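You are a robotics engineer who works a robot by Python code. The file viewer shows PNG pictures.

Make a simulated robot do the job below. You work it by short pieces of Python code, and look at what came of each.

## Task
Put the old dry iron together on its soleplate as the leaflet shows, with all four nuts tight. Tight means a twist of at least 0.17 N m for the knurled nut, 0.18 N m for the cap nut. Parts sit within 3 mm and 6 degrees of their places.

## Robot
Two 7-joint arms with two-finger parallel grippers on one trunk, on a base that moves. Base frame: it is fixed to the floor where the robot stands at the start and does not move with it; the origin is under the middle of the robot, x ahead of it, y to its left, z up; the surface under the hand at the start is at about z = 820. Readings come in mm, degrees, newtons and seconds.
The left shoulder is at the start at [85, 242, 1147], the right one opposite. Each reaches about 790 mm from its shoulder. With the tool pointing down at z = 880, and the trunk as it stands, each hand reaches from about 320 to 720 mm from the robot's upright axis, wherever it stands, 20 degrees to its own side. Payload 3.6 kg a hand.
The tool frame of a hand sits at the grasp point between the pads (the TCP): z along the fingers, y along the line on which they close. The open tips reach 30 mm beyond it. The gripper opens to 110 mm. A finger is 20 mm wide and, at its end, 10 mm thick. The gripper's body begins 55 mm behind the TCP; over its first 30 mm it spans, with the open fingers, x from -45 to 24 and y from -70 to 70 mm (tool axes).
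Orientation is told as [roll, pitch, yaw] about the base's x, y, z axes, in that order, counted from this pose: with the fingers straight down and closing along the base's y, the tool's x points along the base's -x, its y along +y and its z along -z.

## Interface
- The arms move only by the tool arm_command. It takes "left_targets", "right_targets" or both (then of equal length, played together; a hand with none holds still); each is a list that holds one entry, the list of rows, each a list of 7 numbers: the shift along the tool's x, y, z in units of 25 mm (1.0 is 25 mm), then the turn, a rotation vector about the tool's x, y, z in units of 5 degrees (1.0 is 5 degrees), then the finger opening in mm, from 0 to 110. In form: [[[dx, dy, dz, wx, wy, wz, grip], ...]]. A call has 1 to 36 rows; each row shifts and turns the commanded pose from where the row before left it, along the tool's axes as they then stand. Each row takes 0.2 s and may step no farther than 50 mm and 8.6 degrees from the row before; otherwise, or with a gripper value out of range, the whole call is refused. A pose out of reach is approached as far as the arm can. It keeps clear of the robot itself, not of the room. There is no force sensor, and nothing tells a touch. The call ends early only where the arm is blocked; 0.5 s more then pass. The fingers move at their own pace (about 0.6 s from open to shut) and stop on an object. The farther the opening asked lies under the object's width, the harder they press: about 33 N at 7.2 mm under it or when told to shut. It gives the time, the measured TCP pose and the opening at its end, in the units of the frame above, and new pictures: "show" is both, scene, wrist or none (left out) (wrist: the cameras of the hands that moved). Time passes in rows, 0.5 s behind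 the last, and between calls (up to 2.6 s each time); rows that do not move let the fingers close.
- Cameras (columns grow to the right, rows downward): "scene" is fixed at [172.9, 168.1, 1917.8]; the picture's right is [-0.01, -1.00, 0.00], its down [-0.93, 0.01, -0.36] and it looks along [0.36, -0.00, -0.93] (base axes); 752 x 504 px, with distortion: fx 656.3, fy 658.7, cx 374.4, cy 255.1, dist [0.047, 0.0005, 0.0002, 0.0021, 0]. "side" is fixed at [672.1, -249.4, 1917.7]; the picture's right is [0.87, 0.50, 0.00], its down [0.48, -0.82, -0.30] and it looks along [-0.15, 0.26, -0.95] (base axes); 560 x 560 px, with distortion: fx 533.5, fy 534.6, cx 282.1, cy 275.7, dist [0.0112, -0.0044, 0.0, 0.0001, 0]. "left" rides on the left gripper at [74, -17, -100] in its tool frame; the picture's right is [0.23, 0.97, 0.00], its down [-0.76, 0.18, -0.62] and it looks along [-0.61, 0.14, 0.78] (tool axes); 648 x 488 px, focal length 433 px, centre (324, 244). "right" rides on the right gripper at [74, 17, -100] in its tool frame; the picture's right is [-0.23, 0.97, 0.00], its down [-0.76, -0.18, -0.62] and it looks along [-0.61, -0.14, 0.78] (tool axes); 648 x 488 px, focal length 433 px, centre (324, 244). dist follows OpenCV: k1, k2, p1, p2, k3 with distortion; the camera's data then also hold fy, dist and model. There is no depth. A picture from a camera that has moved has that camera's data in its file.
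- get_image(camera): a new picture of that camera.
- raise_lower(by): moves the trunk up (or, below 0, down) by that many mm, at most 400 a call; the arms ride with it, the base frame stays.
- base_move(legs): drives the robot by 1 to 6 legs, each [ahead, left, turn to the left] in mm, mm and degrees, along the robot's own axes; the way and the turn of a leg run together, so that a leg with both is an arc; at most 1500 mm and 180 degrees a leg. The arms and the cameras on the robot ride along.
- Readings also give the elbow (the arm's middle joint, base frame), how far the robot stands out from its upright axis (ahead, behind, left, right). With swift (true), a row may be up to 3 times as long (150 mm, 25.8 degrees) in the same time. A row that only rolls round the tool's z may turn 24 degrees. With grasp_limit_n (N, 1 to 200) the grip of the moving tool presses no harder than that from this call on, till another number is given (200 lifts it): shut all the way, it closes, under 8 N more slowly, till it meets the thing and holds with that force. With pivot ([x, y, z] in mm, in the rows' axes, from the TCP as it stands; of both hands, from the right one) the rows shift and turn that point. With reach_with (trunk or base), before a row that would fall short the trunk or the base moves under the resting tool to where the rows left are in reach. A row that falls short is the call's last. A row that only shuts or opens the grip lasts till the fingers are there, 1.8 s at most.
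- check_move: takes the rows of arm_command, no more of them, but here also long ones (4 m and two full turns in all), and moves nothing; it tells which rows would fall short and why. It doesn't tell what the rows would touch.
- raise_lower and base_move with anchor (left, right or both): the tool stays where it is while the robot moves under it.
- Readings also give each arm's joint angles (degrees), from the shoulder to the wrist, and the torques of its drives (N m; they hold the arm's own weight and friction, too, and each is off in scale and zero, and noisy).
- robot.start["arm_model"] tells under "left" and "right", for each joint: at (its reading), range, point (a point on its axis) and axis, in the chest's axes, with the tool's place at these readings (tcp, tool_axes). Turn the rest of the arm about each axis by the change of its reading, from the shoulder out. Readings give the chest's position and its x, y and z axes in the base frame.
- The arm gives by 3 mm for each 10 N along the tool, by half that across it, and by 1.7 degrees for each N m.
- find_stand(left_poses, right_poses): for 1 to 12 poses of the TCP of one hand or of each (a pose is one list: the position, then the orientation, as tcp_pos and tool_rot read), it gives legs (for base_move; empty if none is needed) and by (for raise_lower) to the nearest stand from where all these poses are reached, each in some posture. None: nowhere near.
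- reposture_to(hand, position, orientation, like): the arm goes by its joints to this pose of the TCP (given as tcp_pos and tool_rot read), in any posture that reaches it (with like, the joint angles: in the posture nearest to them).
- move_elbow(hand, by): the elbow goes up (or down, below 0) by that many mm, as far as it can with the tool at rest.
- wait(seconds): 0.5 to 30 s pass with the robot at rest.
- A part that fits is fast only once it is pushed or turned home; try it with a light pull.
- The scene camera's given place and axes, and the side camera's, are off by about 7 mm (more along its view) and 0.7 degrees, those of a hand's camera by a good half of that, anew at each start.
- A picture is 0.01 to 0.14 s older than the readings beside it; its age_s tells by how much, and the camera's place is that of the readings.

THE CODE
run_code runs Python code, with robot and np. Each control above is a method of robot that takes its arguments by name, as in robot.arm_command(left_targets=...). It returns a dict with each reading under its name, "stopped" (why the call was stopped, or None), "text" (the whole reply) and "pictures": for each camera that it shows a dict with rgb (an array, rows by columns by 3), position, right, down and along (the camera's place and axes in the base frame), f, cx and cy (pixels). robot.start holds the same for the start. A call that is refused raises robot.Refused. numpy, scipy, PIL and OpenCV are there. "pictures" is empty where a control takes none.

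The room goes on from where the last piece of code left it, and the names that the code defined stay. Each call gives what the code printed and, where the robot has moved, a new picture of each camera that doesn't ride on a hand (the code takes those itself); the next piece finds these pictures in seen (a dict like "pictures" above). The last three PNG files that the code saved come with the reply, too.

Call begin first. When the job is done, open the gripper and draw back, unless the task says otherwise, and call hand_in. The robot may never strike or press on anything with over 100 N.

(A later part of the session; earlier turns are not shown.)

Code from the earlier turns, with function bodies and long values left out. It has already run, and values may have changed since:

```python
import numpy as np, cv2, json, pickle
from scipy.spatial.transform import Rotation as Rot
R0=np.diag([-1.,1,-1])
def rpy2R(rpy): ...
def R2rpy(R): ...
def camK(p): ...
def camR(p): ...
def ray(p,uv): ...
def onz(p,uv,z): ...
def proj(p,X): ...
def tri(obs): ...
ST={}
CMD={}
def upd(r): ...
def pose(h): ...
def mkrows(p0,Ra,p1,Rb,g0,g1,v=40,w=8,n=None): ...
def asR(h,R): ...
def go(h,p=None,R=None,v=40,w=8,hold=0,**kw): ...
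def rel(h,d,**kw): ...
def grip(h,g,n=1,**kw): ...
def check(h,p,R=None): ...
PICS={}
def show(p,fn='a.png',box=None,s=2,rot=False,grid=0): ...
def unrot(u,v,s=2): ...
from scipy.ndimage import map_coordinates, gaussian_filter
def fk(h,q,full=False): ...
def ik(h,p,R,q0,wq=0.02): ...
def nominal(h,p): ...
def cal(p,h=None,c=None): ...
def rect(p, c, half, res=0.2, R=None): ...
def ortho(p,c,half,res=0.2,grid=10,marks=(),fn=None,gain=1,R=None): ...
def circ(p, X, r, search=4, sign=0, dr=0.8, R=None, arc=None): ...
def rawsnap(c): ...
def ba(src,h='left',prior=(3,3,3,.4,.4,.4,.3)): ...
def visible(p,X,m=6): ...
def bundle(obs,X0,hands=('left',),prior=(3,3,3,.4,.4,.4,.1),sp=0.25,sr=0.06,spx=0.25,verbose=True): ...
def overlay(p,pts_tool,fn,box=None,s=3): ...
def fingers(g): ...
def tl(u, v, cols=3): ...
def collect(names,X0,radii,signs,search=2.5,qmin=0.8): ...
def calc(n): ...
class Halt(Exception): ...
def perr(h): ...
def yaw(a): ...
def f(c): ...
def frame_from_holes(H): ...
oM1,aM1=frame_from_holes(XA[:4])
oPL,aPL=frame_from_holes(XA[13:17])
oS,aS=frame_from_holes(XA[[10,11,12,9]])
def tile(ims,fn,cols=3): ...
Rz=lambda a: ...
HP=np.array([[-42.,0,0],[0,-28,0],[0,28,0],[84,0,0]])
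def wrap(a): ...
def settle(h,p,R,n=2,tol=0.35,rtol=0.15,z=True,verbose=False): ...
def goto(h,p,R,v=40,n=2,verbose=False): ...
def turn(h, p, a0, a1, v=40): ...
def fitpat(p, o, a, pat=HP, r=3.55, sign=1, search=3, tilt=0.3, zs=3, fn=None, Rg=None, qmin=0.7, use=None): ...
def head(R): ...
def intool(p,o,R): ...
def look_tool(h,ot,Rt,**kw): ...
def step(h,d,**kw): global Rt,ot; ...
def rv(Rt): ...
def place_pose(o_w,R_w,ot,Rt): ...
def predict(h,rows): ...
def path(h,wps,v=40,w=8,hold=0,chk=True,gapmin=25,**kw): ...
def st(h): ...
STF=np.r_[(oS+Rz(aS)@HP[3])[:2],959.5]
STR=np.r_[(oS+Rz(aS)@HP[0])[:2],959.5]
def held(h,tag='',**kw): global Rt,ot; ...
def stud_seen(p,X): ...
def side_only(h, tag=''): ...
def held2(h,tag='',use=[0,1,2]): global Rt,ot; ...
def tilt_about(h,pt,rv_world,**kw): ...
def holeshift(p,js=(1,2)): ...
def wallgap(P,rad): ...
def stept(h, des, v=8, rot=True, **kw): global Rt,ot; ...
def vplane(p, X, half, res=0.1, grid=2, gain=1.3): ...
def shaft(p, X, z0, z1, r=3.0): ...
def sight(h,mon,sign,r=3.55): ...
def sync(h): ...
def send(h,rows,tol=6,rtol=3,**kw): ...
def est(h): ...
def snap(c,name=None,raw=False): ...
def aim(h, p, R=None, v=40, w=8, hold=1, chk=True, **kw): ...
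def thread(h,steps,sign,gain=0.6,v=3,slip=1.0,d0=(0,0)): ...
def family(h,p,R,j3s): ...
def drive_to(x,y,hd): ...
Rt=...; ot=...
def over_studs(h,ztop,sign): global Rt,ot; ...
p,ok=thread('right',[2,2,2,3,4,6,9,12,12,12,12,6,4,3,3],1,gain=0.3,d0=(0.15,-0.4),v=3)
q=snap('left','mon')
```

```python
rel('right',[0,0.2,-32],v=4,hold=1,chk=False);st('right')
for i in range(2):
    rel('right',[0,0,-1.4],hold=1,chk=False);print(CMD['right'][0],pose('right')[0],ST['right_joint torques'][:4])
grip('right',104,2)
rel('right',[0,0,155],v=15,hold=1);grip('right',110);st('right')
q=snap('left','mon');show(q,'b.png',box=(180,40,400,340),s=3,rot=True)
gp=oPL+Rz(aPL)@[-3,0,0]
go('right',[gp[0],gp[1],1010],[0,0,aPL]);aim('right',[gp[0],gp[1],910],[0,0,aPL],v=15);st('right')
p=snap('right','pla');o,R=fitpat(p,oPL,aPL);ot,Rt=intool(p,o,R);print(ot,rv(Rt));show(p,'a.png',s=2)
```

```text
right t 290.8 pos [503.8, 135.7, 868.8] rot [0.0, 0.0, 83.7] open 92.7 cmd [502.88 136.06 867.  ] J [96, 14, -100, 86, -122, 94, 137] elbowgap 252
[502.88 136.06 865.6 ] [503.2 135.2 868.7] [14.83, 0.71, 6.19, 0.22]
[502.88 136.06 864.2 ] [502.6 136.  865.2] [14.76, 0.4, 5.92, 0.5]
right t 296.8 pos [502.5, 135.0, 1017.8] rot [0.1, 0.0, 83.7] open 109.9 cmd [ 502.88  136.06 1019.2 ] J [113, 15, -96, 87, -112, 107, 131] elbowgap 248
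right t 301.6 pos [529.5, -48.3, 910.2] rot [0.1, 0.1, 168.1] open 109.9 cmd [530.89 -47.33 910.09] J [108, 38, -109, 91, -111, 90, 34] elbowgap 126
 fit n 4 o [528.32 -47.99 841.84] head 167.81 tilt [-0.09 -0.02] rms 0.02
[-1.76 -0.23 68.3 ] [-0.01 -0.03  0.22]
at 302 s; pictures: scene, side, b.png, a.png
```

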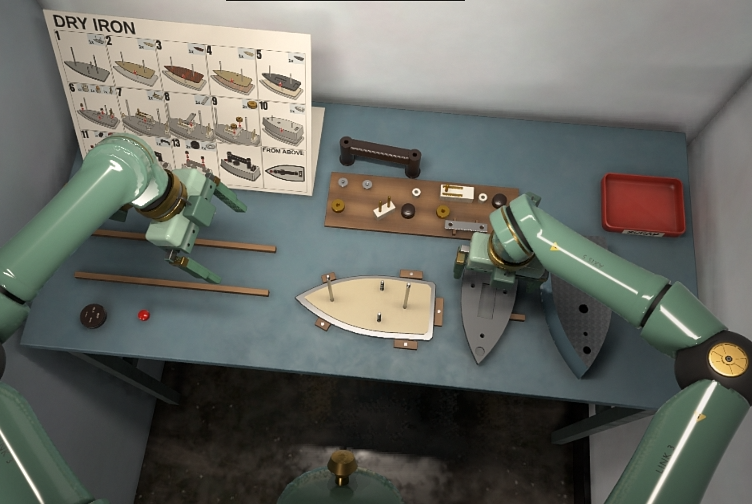

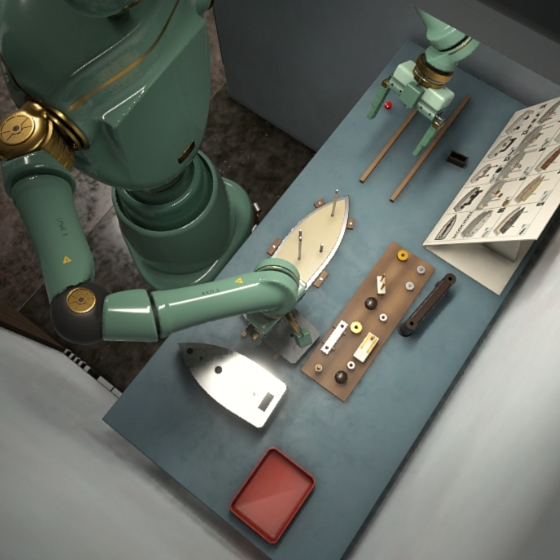

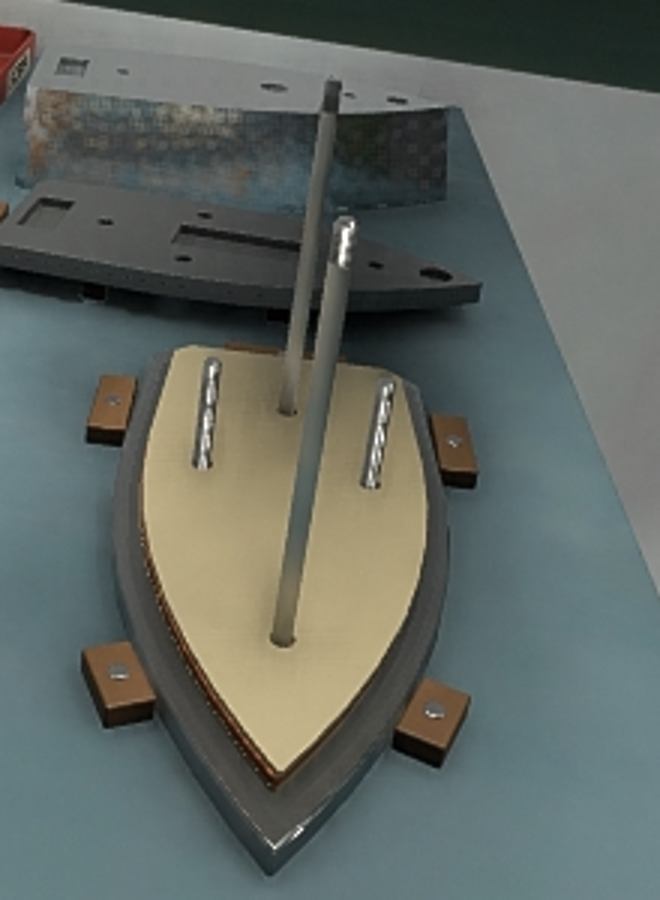

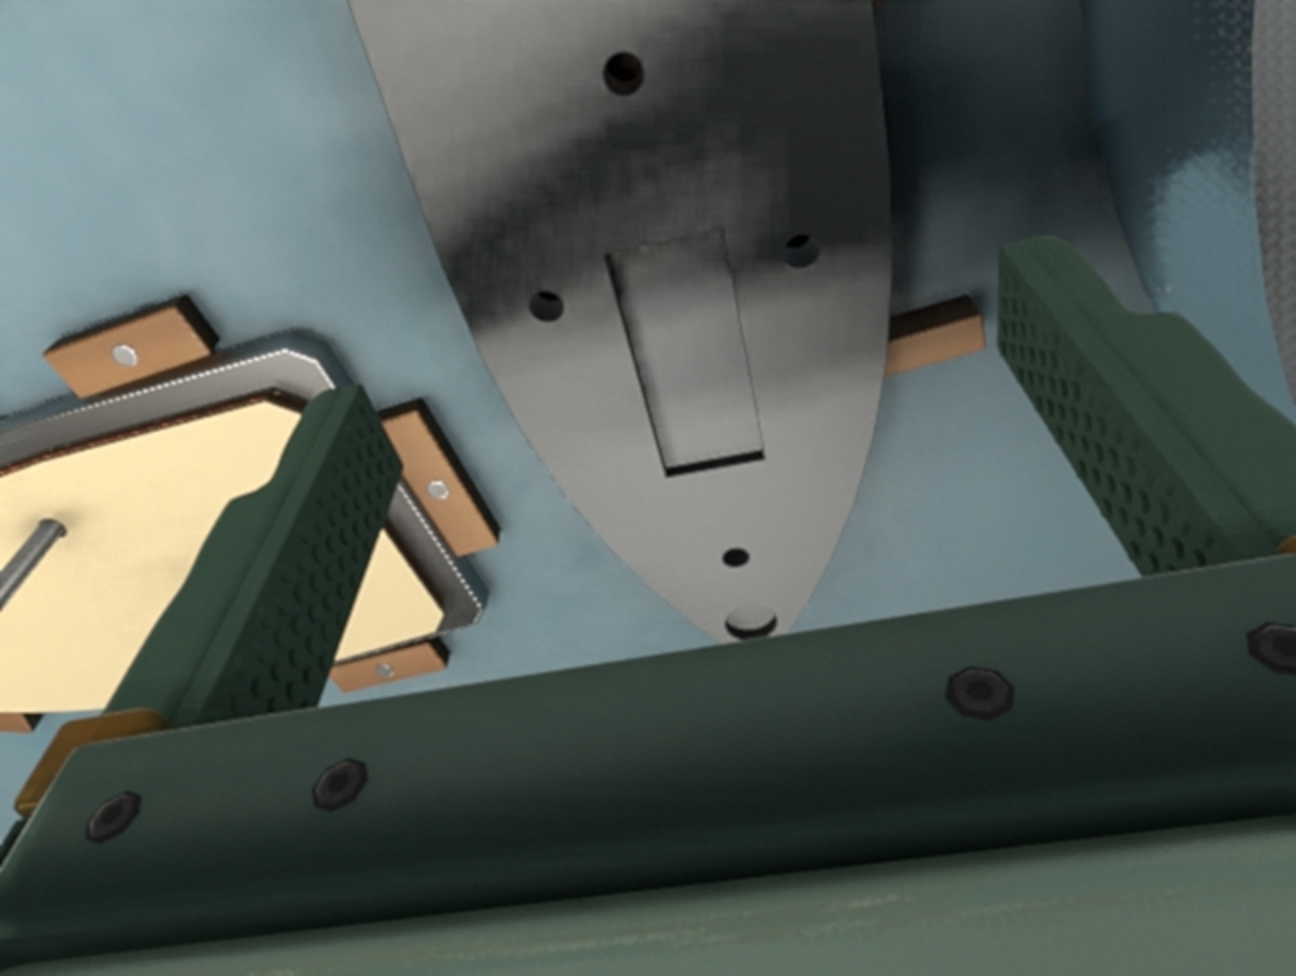

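```python
q=PICS['mon'];I,l=vplane(q,oPL+Rz(aPL)@[0,-47,-6],(15,15),0.05,2);I.save('b.png')
p=stept('right',[0,0,35],v=10)
p=stept('right',[0,0,18.5],v=5)
grip('right',0,1,grasp_limit_n=200);st('right')
ot,Rt,p=look_tool('right',ot,Rt,tilt=3);print(ot,rv(Rt))
rel('right',[0,0,15],v=4,hold=2);st('right');print(ST['right_joint torques'])
ot,Rt,p=look_tool('right',ot,Rt,tilt=3);print(ot,rv(Rt))
upd(robot.wait(seconds=2));ot,Rt,p=look_tool('right',ot,Rt,tilt=3);print(ot,rv(Rt))
show(p,'a.png',s=1.5)
```

```text
cmd [529.16 -46.73 876.8 ] read [528.6 -48.3 876.5] in [-0.32  0.13 34.6 ] [-0.01 -0.03 -0.32] tq [14.1, 0.79, 5.51, 0.08]
cmd [528.8  -46.78 860.69] read [529.1 -48.2 862.2] in [-0.34  0.18 18.94] [0.09 0.02 0.25] tq [13.85, 0.75, 6.3, 0.06]
right t 305.0 pos [528.6, -48.2, 862.3] rot [0.1, 0.2, 168.1] open 93.3 cmd [528.8  -46.78 860.69] J [102, 37, -110, 90, -113, 84, 36] elbowgap 132
[ 0.2   0.01 18.94] [0.09 0.02 0.11]
right t 306.3 pos [528.3, -48.3, 876.5] rot [0.0, 0.2, 168.2] open 93.3 cmd [528.8  -46.78 875.69] J [104, 38, -110, 91, -113, 86, 36] elbowgap 125
[18.3, 0.23, 8.51, -0.56, 0.09, -0.24, -0.23]
[ 0.77 -0.47 18.94] [ 0.09  0.02 -0.16]
[ 0.8  -0.36 18.94] [ 0.09  0.02 -0.17]
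at 308 s; pictures: scene, side, b.png, a.png
```

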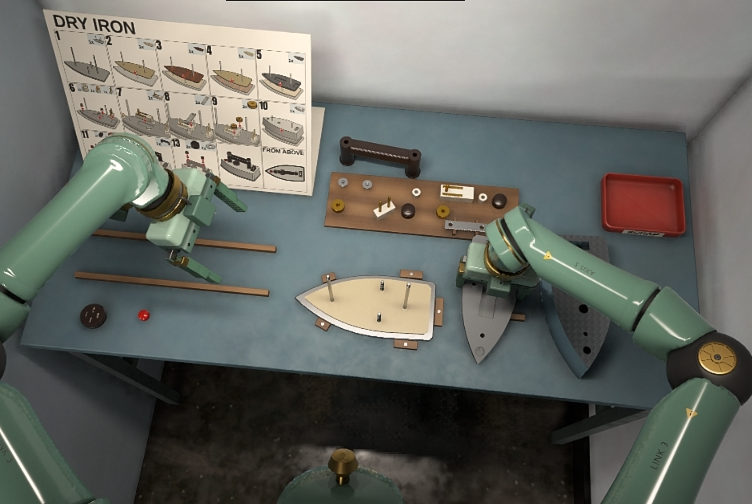

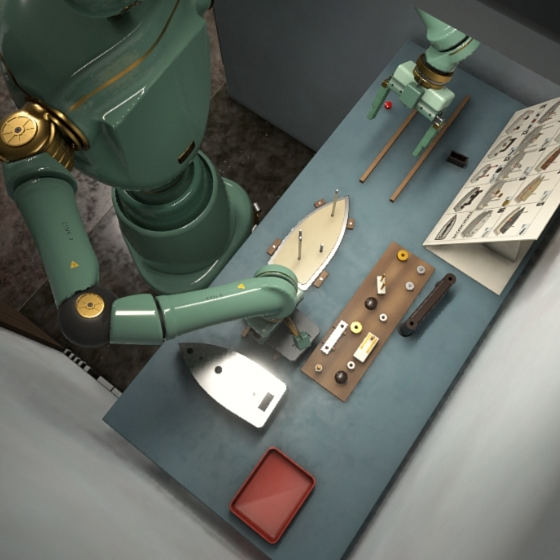

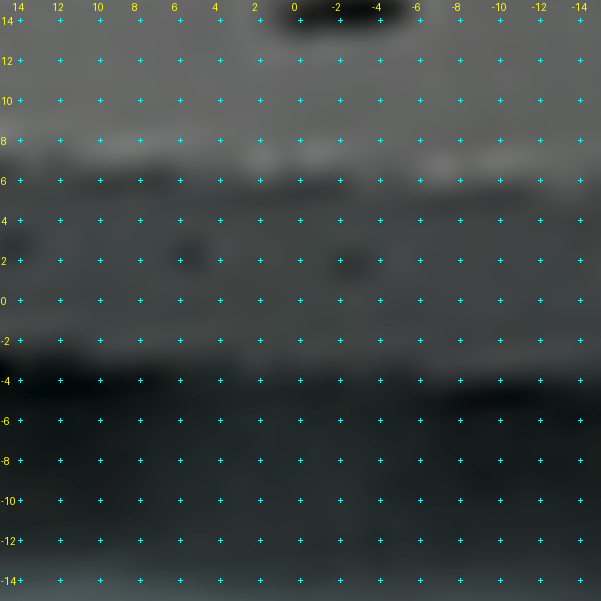

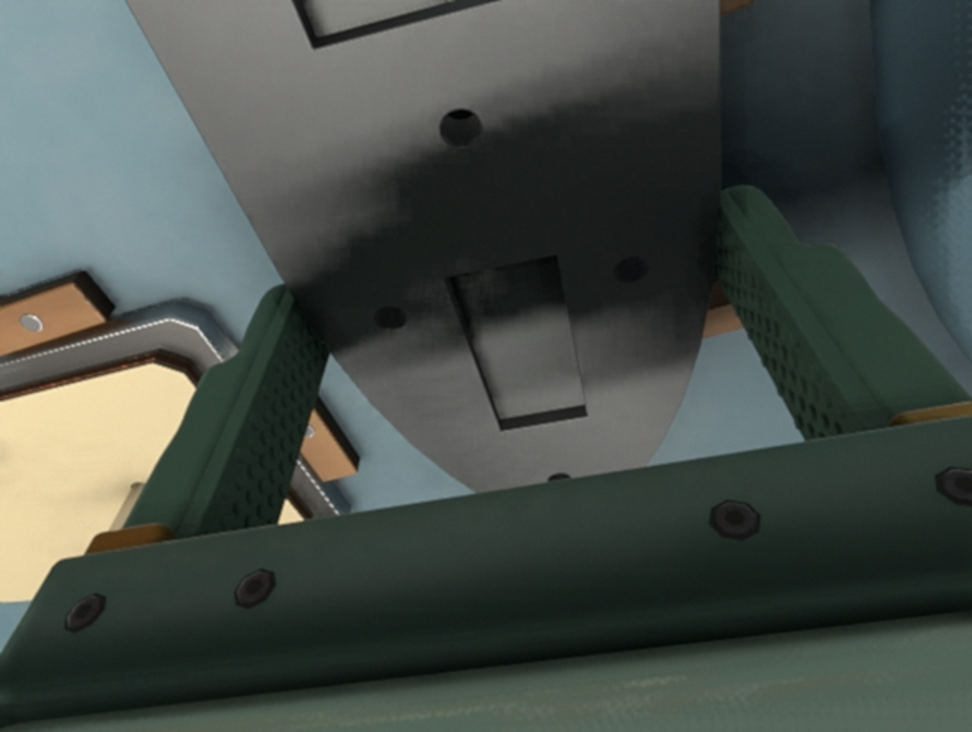

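```python
q=snap('left','mon');show(q,'b.png',box=(200,180,420,340),s=6,rot=True)
t,M=p['tcp'];ortho(p,t+M@ot,(100,60),0.2,10,R=M@Rt,fn='a.png',gain=2)
Rp=np.c_[[0,0,1.],Rz(aPL)@[-1,0,0],Rz(aPL)@[0,1,0]]
ortho(q,t+M@ot,(40,140),0.2,10,R=Rp,fn='c.png',gain=1.5)
```

```text
at 308 s; pictures: b.png, a.png, c.png
```

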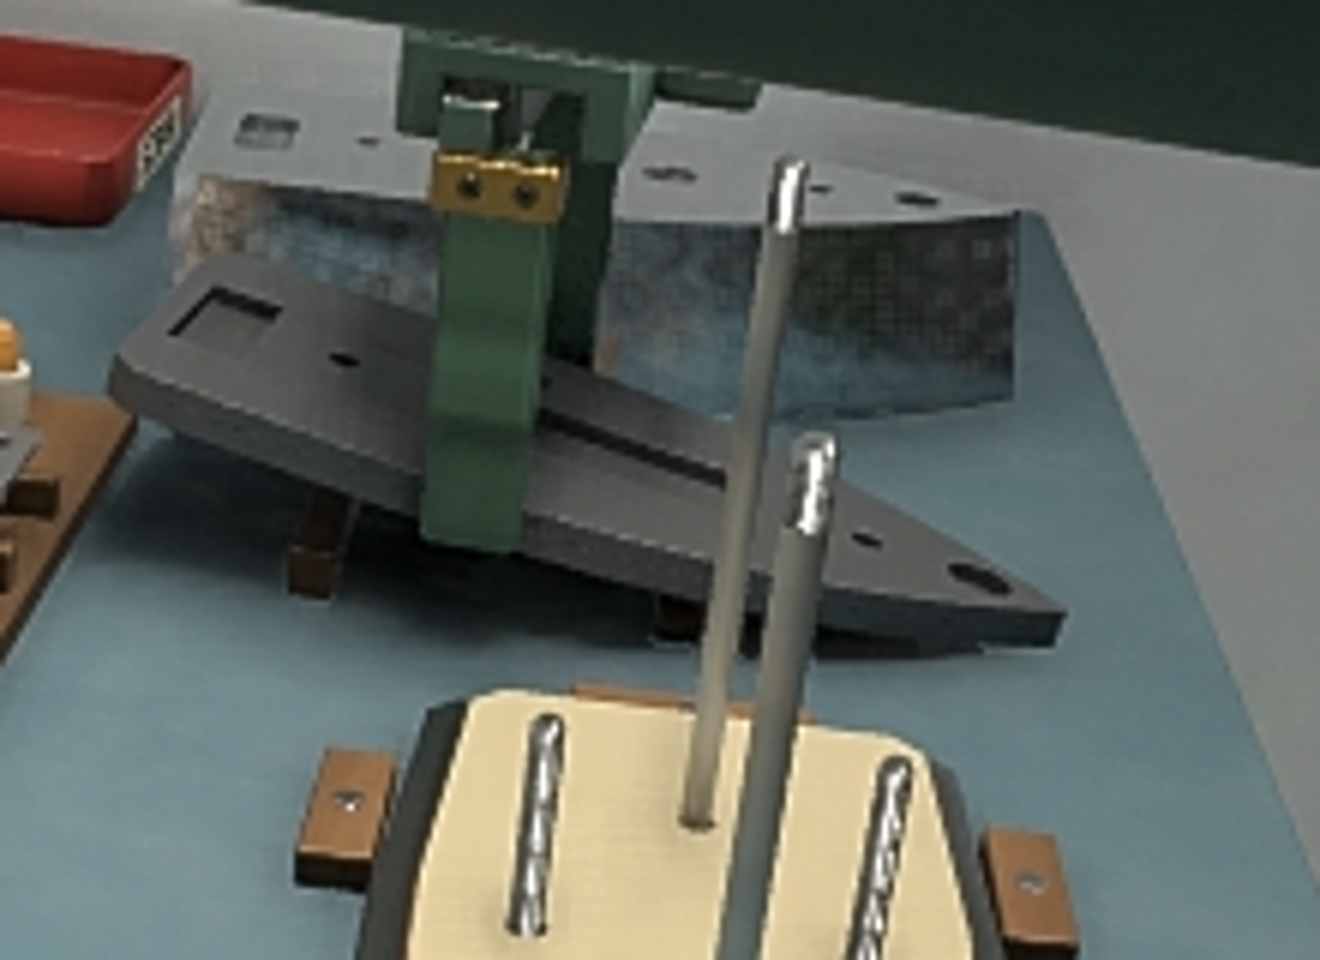

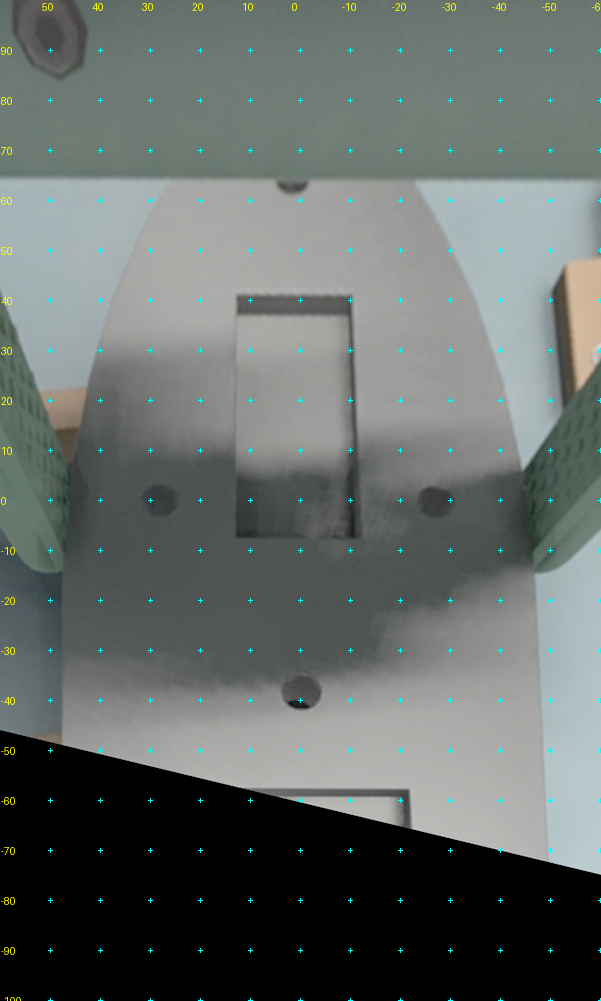

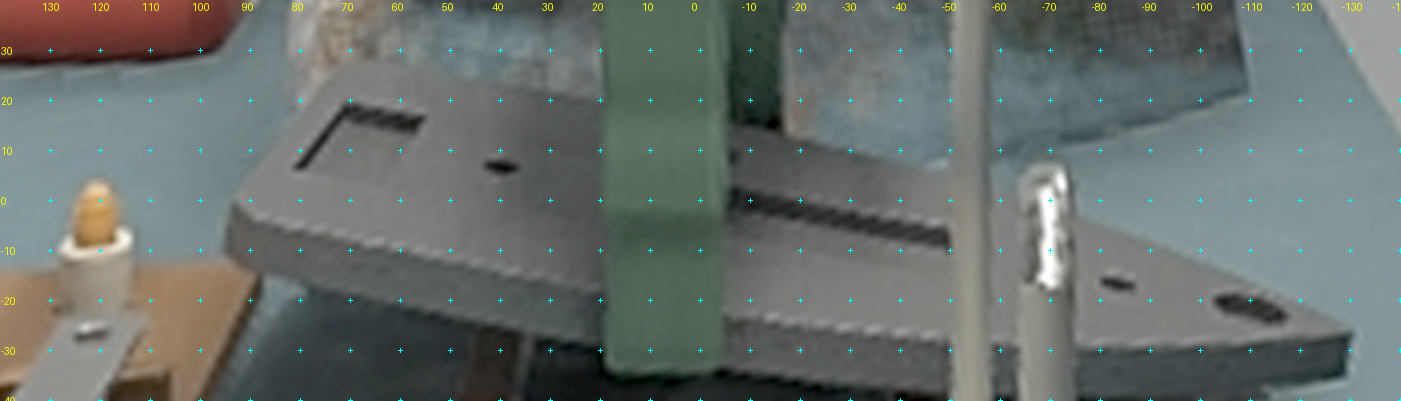

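```python
rel('right',[0,0,-15],v=2,hold=2,chk=False);st('right')
grip('right',108,2)
rel('right',[0,0,25],v=8,hold=1,chk=False)
im=rect(calc('cl2'),oM1,(150,62),0.1,Rz(aM1)).astype(float)
m=((im[...,0]-im[...,2])>25)&(im[...,0]>120)&((im[...,0]-im[...,1])<28)
ss=150-np.arange(im.shape[0])*0.1;hw=[]
for i in range(len(ss)):
    row=m[i];j=620
    k=np.where(row[:621])[0]
    hw.append((620-k.min())*0.1 if len(k) and ss[i]>-85 and ss[i]<133 else 0)
hw=np.array(hw);print([(s,round(hw[int((150-s)*10)],2)) for s in range(-76,132,6)])
hw[(ss<-77)&(ss>-85)]=42.5
A=2*hw*0.1;V=A.sum()*10;Mo=(A*ss).sum()*10
for v,s in[(61*25*4,22),(17*39*4,-70),(177*4,111),(400,84),(400,-42),(800,0)]: V-=v;Mo-=v*s
print((A*ss).sum()/A.sum(),Mo/V,V*7.2e-3)
p=snap('right','plb');o,R=fitpat(p,oPL,aPL,search=5,qmin=0.5,fn='b.png');ot,Rt=intool(p,o,R);print(ot,rv(Rt));show(p,'a.png',s=1.5)
```

```text
right t 310.4 pos [527.9, -47.6, 862.4] rot [0.1, 0.1, 168.2] open 93.3 cmd [528.8  -46.78 860.69] J [102, 37, -110, 90, -113, 85, 36] elbowgap 130
[(-76, np.float64(44.1)), (-70, np.float64(44.4)), (-64, np.float64(44.7)), (-58, np.float64(45.0)), (-52, np.float64(45.2)), (-46, np.float64(45.5)), (-40, np.float64(45.7)), (-34, np.float64(46.1)), (-28, np.float64(46.4)), (-22, np.float64(46.6)), (-16, np.float64(46.8)), (-10, np.float64(46.9)), (-4, np.float64(46.7)), (2, np.float64(46.5)), (8, np.float64(46.3)), (14, np.float64(45.8)), (20, np.float64(45.0)), (26, np.float64(44.4)), (32, np.float64(43.6)), (38, np.float64(42.4)), (44, np.float64(41.2)), (50, np.float64(39.9)), (56, np.float64(38.3)), (62, np.float64(36.3)), (68, np.float64(34.5)), (74, np.float64(32.4)), (80, np.float64(29.9)), (86, np.float64(27.4)), (92, np.float64(24.7)), (98, np.float64(21.6)), (104, np.float64(18.4)), (110, np.float64(15.1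)), (116, np.float64(11.5)), (122, np.float64(7.7)), (128, np.float64(3.5))]
5.714879319510888 5.844283420124295 1071.54
 fit n 4 o [528.35 -48.21 843.55] head 168.00 tilt [-0.11 -0.14] rms 0.13
[-0.31  0.09 42.75] [0.   0.07 0.14]
at 312 s; pictures: scene, side, b.png, a.png
```

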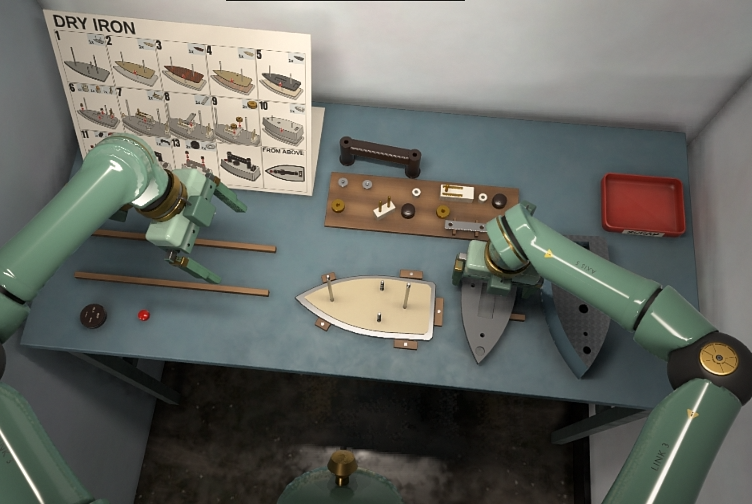

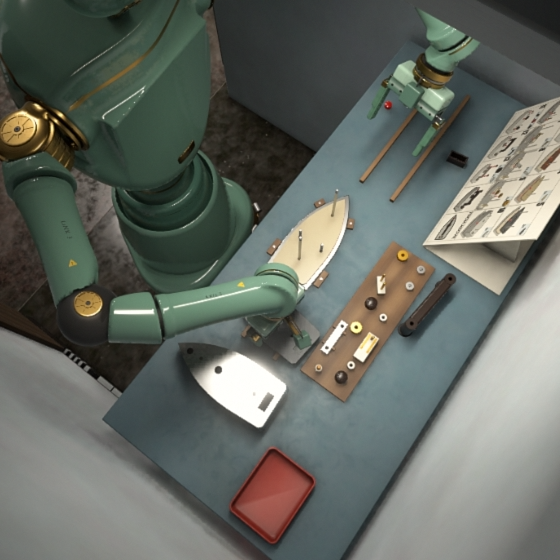

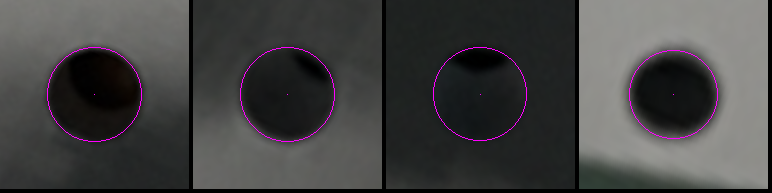

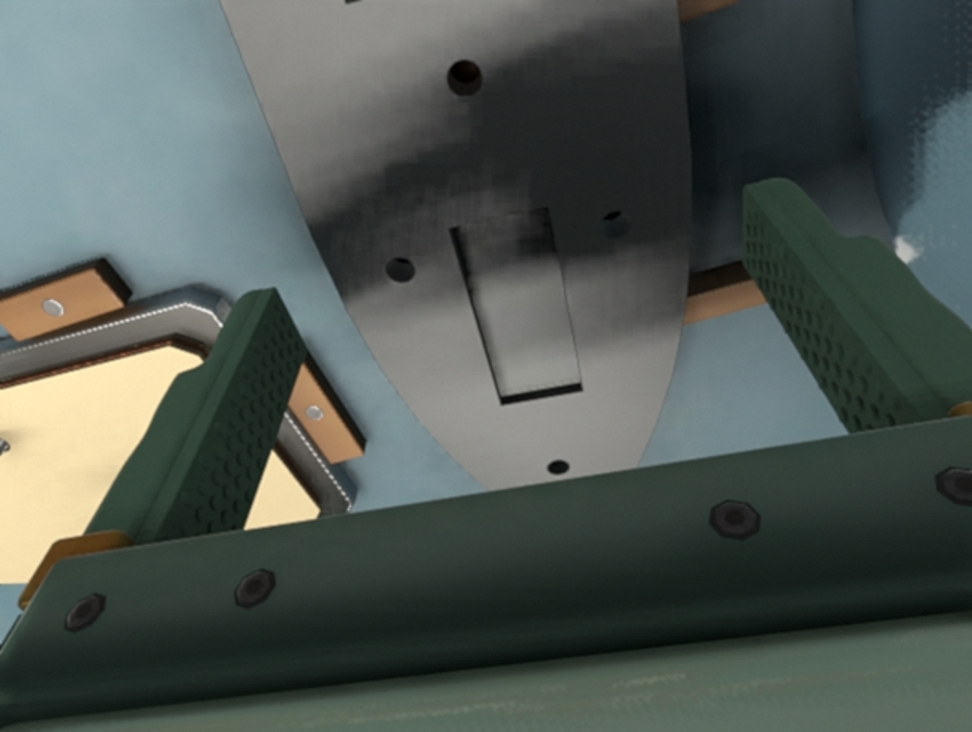

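```python
M=CMD['right'][1]
go('right',CMD['right'][0]+M@(ot-[14.5,0,30]),Rz(-0.14)@M,v=8,hold=1,chk=False)
ot,Rt,p=look_tool('right',np.array([14.5,0,30]),Rt,qmin=0.5);print(ot,rv(Rt))
M=CMD['right'][1]
go('right',CMD['right'][0]+M@(ot-[14.5,0,19.5]),v=4,hold=1,chk=False)
grip('right',0,1,grasp_limit_n=200);st('right')
ot,Rt,p0=look_tool('right',np.array([14.5,0,19.5]),Rt,qmin=0.5);print(ot,rv(Rt))
rel('right',[0,0,15],v=4,hold=2);st('right');upd(robot.wait(seconds=2))
p=snap('right');q=snap('left','mon')
t,M=p['tcp'];ortho(q,t+M@ot,(40,140),0.2,10,R=Rp,fn='c.png',gain=1.5)
tile([ortho(pp,pp['tcp'][0]+pp['tcp'][1]@ot,(70,55),0.15,10,R=pp['tcp'][1]@Rt,gain=2) for pp in(p0,p)],'a.png',2)
```

```text
[14.8  -0.28 30.41] [ 0.12 -0.02  0.18]
right t 315.3 pos [514.3, -45.6, 862.0] rot [-0.2, -0.2, 167.8] open 92.8 cmd [514.6  -43.59 862.07] J [102, 39, -109, 94, -114, 85, 39] elbowgap 125
[15.3  -0.03 19.37] [0.03 0.55 0.11]
right t 316.9 pos [514.1, -44.8, 876.8] rot [-0.2, -0.2, 167.8] open 92.8 cmd [514.6  -43.59 877.07] J [105, 39, -111, 94, -112, 85, 39] elbowgap 122
at 319 s; pictures: scene, side, c.png, a.png
```

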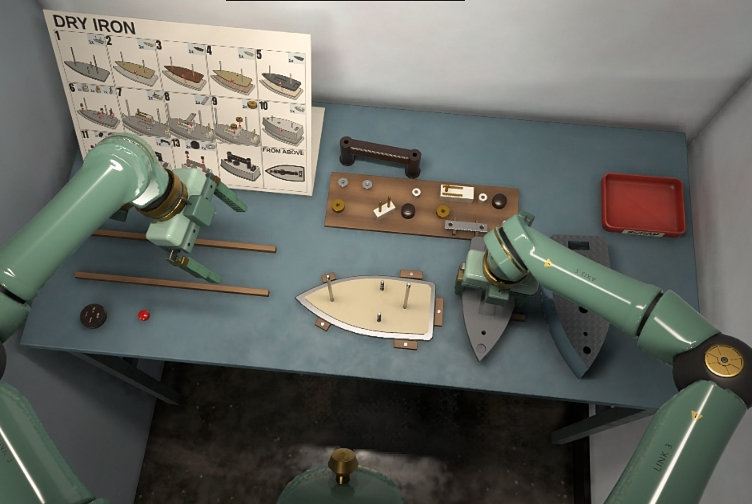

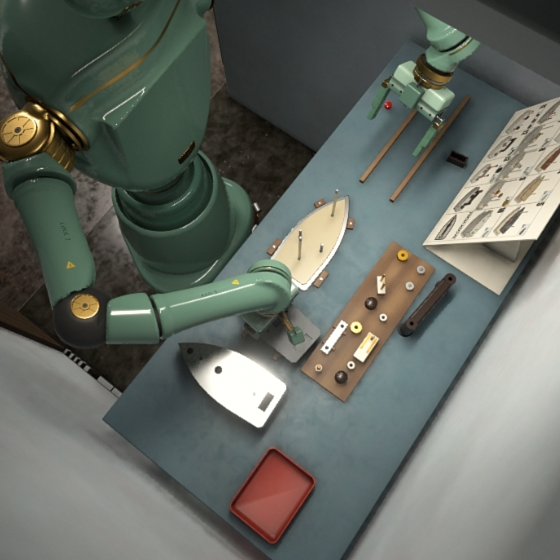

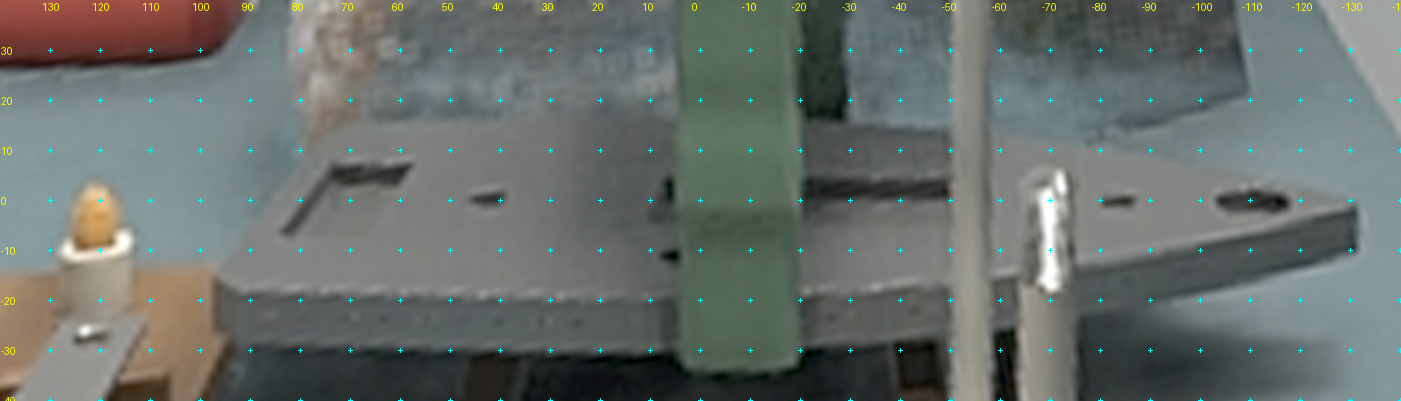

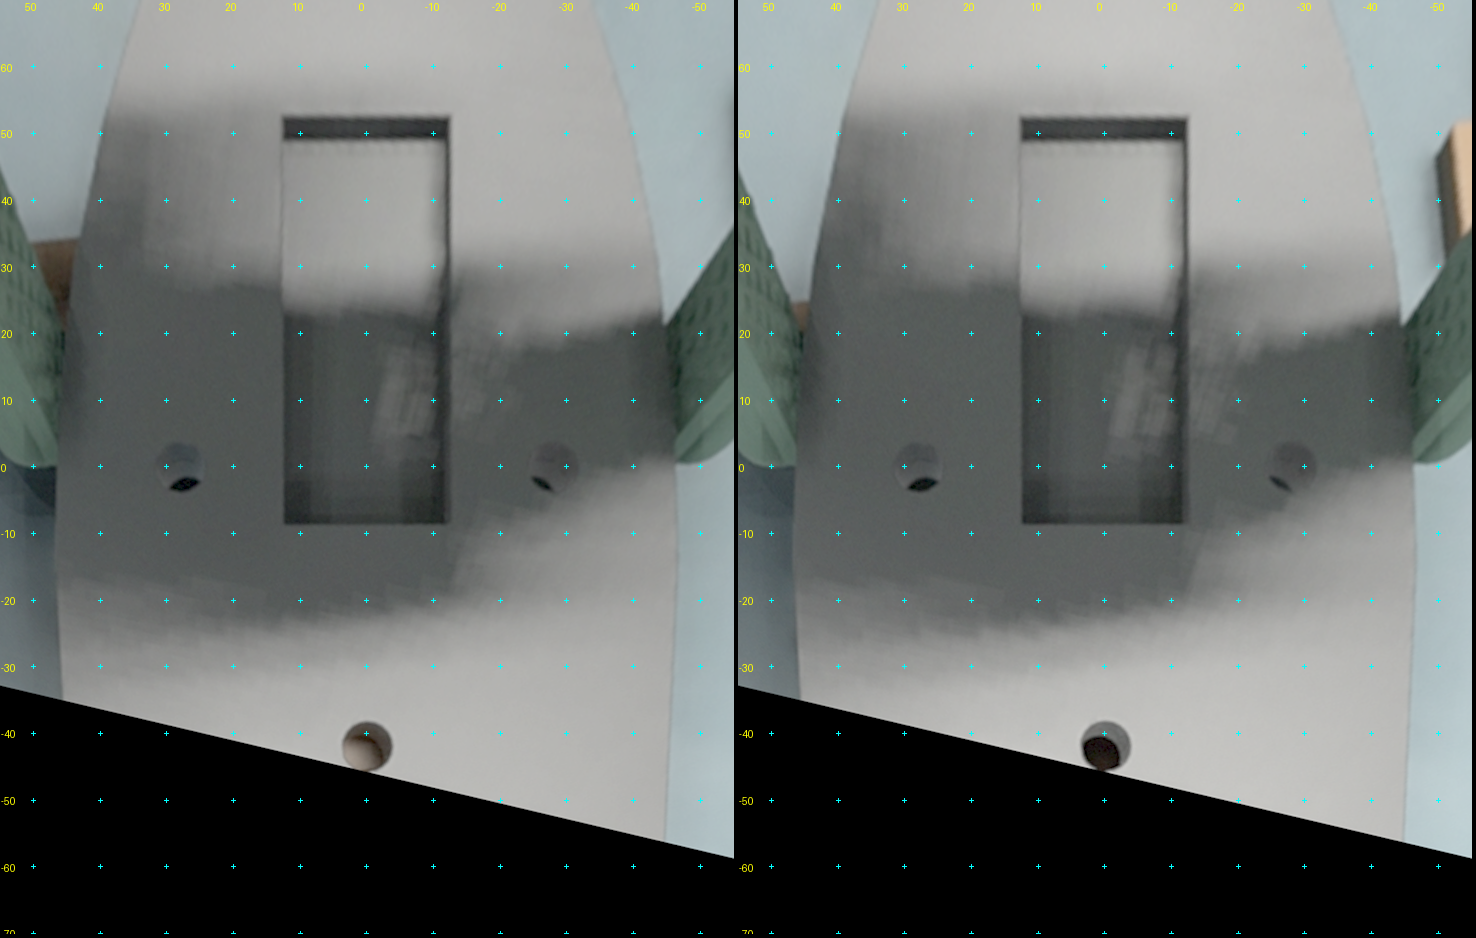

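```python
def edge(p,o,R,axis,pos,lo,hi,search=3,sign=0):
    # straight edge in the plane (o,R), across axis (0: x=pos, 1: y=pos), from lo to hi along the other axis
    c=np.zeros(3);c[axis]=pos;c[1-axis]=(lo+hi)/2;half=[0,0];half[axis]=search;half[1-axis]=(hi-lo)/2
    im=rect(p,o+R@c,tuple(half),0.05,R).astype(float)
    if axis==1: im=im.transpose(1,0,2)
    pr=gaussian_filter(im.mean(1),(2,0));g=-np.gradient(pr,axis=0)
    g=np.linalg.norm(g,axis=1) if sign==0 else sign*g.mean(1)
    return pos+search-np.argmax(g)*0.05
def pocket(p):
    t,M=p['tcp'];o=t+M@ot;R=M@Rt
    return np.array([edge(p,o,R,0,52.5,-8,8,sign=1),edge(p,o,R,0,-8.5,-8,8,sign=-1),edge(p,o,R,1,-12.5,30,48,1.5,sign=-1),edge(p,o,R,1,-12.5,-7,0,1.5,sign=-1)])
Rt=Rot.from_rotvec([0,0,0.11],degrees=True).as_matrix()@R0
print(pocket(p0),pocket(p))
rel('right',[0,0,130],v=12,hold=1);p=snap('right');print(pocket(p))
go('right',[512,120,1010],[0,0,aS],v=12,w=4,hold=1);st('right');p=snap('right');print(pocket(p))
t,M=p['tcp'];X=t+M@(ot+Rt@HP[0]);print(M.T@(circ(p,X,3.55,sign=1)[0]-X))
P,M=place_pose(np.r_[oS[:2],973],Rz(aS),ot,Rt);print(P)
aim('right',P+[0,0,10],M,v=5);aim('right',P+[0,0,4],M,v=3,chk=False);st('right')
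p=snap('right');print(pocket(p));q=snap('left','mon');show(q,'b.png',box=(180,140,400,340),s=4,rot=True)
t,M=p['tcp'];ow=t+M@ot;print(ow-oS,head(M@Rt)-aS)
```

```text
[ 52.2   -8.6  -12.45 -12.6 ] [ 52.05  -8.6  -12.45 -12.65]
[ 52.    -8.6  -12.45 -12.6 ]
right t 326.4 pos [514.1, 118.0, 1009.2] rot [-0.1, -0.2, 83.7] open 92.8 cmd [ 512.  120. 1010.] J [112, 17, -96, 87, -113, 106, 128] elbowgap 233
[ 51.95  -8.6  -12.35 -12.55]
[-3.13 -3.84  0.02]
[505.1  154.78 992.37]
right t 330.0 pos [503.3, 155.7, 995.3] rot [0.1, 0.2, 83.8] open 92.8 cmd [503.46 156.02 996.97] J [110, 12, -96, 86, -114, 106, 133] elbowgap 263
[ 51.95  -8.6  -12.35 -12.6 ]
[-0.58  0.25 59.26] -0.04916667360055271
at 330 s; pictures: scene, side, b.png
```

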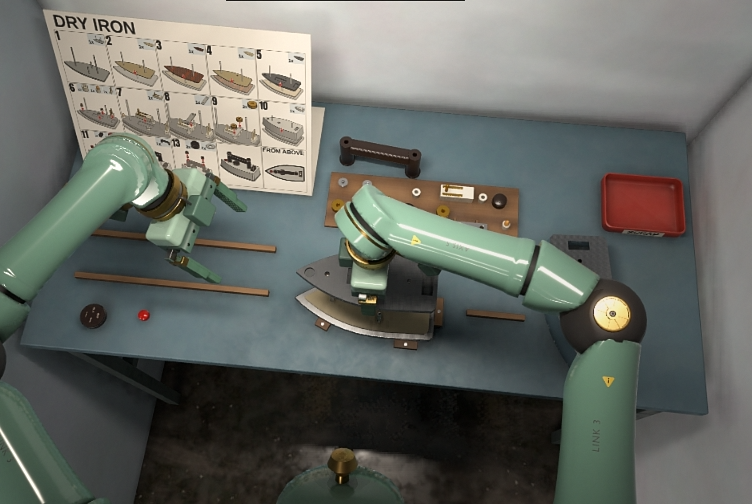

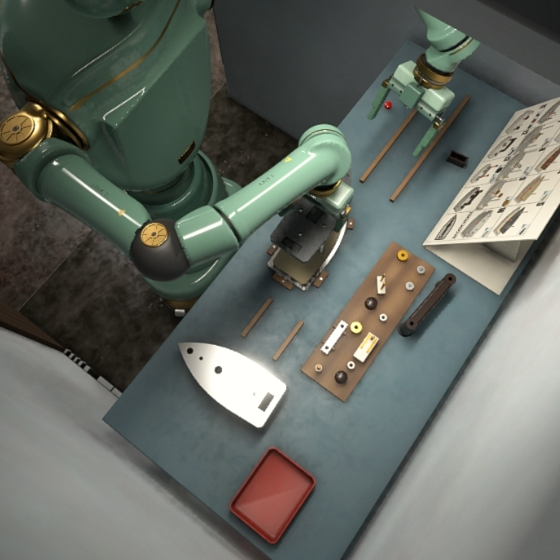

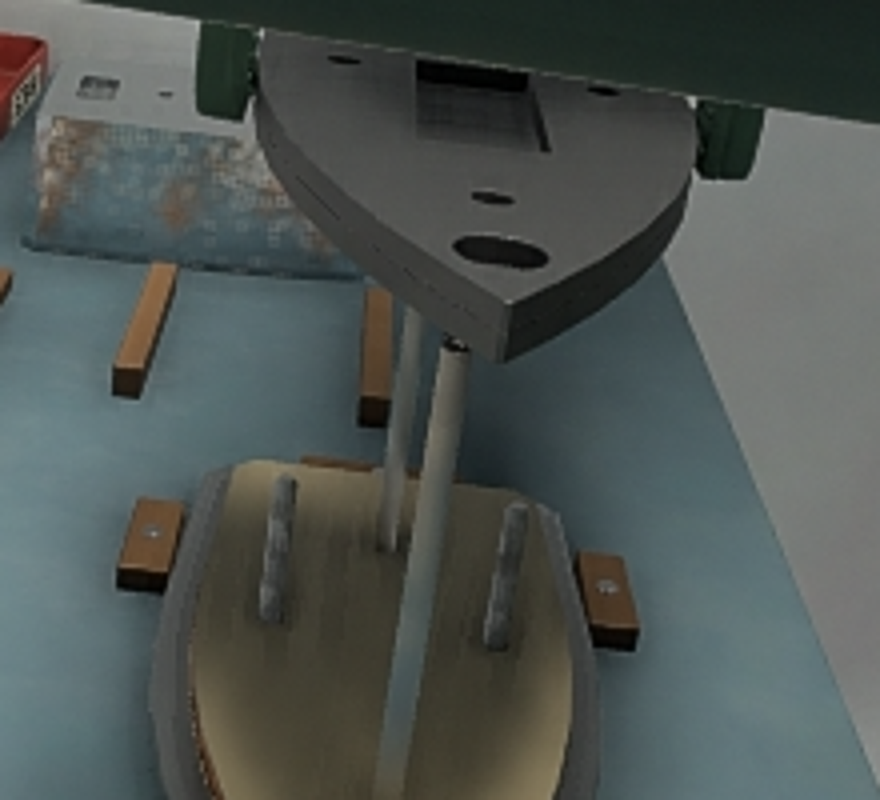

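```python
def sight2(h,mon,r=3.55):
    p=snap(h);t,M=p['tcp'];ow=t+M@ot;Rw=M@Rt;print(ow-np.r_[oS[:2],0],head(Rw)-aS)
    Hr=ow+Rw@HP[0];Hf=ow+Rw@HP[3]
    I0=ortho(p,Hr,7,0.03,1,[(Hr[0],Hr[1],3.6)],gain=1.8)
    I1=ortho(p,STR,7,0.03,1,[(STR[0],STR[1],2)],gain=1.8)
    Y,rr,qq=circ(p,STR,2.0,search=2,dr=0.5)
    print('rear: stud seen',Y[:2],round(qq,2),'hole',Hr,'move',(Y-Hr)[:2])
    q=snap(mon,'mon');s,l=shaft(q,STF,890,925);Yf,rr,qq=circ(q,Hf,r,search=4,sign=1)
    u=proj(q,Yf);v=ray(q,u)[0];d=np.cross(l,[0,0,1.]);Pf=q['position']+v*((STF-q['position'])@d)/(v@d)
    print('front: shaft %.2f hole %.2f z %.1f q %.2f move'%(s,(Pf-STF)@l,Pf[2],qq),(s-(Pf-STF)@l)*l[:2])
    I2,_=vplane(q,STF+[0,0,-3],(23,12),0.1)
    tile([I0,I1,I2],'a.png',3);return p
rel('right',[0.4,-0.2,-4],v=2,hold=1,chk=False);p=sight2('right','left')
```

```text
[ -0.58  -0.19 973.  ] -0.12371742738686464
rear: stud seen [499.7   97.34] 0.92 hole [498.28  97.63 973.11] move [ 1.42 -0.29]
front: shaft 0.10 hole -1.37 z 972.5 q 0.62 move [ 1.44 -0.29]
at 331 s; pictures: scene, side, a.png
```

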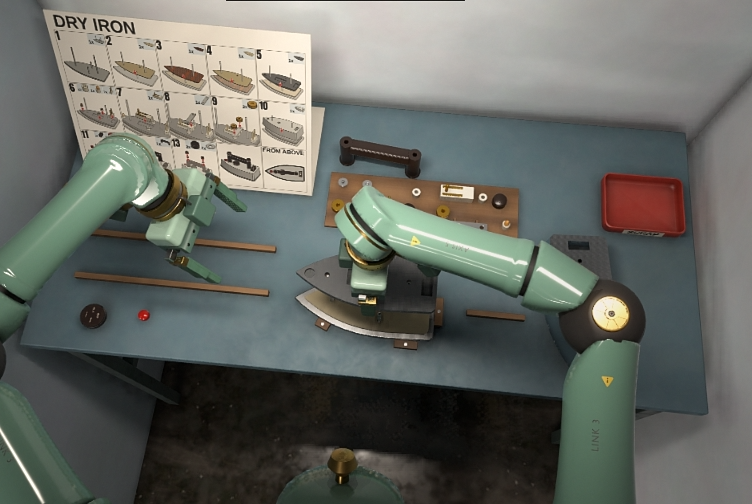

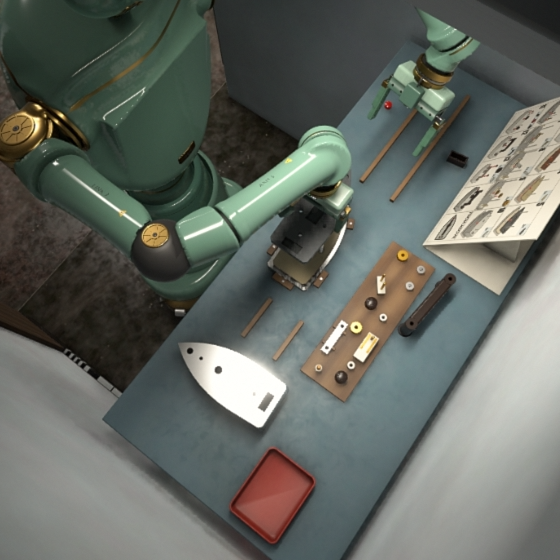

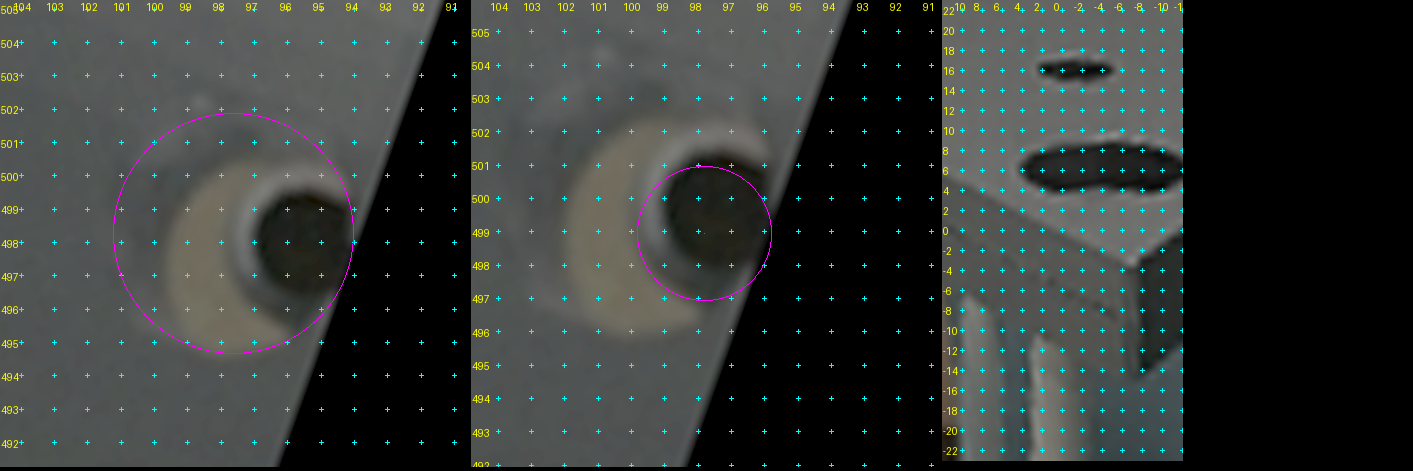

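```python
rel('right',[1.3,-0.3,-1.2],v=2,hold=1,chk=False);p=sight2('right','left')
def thread2(h,steps,chkfn,gain=0.3,v=3,d0=(0,0),lim=0.8):
    corr=np.array(d0,float);ref=chkfn(snap(h))
    for dz in steps:
        rel(h,[corr[0],corr[1],-dz],v=v,hold=1,chk=False)
        p=snap(h);t,M=p['tcp'];ow=t+M@ot;Rw=M@Rt;c=chkfn(p)-ref
        corr=np.zeros(2);s=None
        if visible(p,STR,m=5):
            Y,rr,q=circ(p,STR,2.0,search=1.8,dr=0.5)
            if q>0.7:
                s=(Y-(ow+Rw@HP[0]))[:2];corr=np.clip(gain*s,-0.4,0.4)
        print('z %.1f'%ow[2],'xy',(ow-oS)[:2],'%.2f'%wrap(head(Rw)-aS),'want',s,'shift',c,'tq',ST[h+'_joint torques'][:4],'dz %.1f'%(pose(h)[0][2]-t[2]))
        if np.abs(c).max()>lim: print('slipped?');return p,False
    return p,True
```

```text
[  0.31  -0.19 971.68] -0.16098474273125873
rear: stud seen [499.29  97.33] 0.79 hole [499.14  97.64 971.81] move [ 0.14 -0.3 ]
front: shaft 0.05 hole -0.04 z 971.5 q 0.73 move [ 0.09 -0.02]
at 331 s; pictures: scene, side, a.png
```

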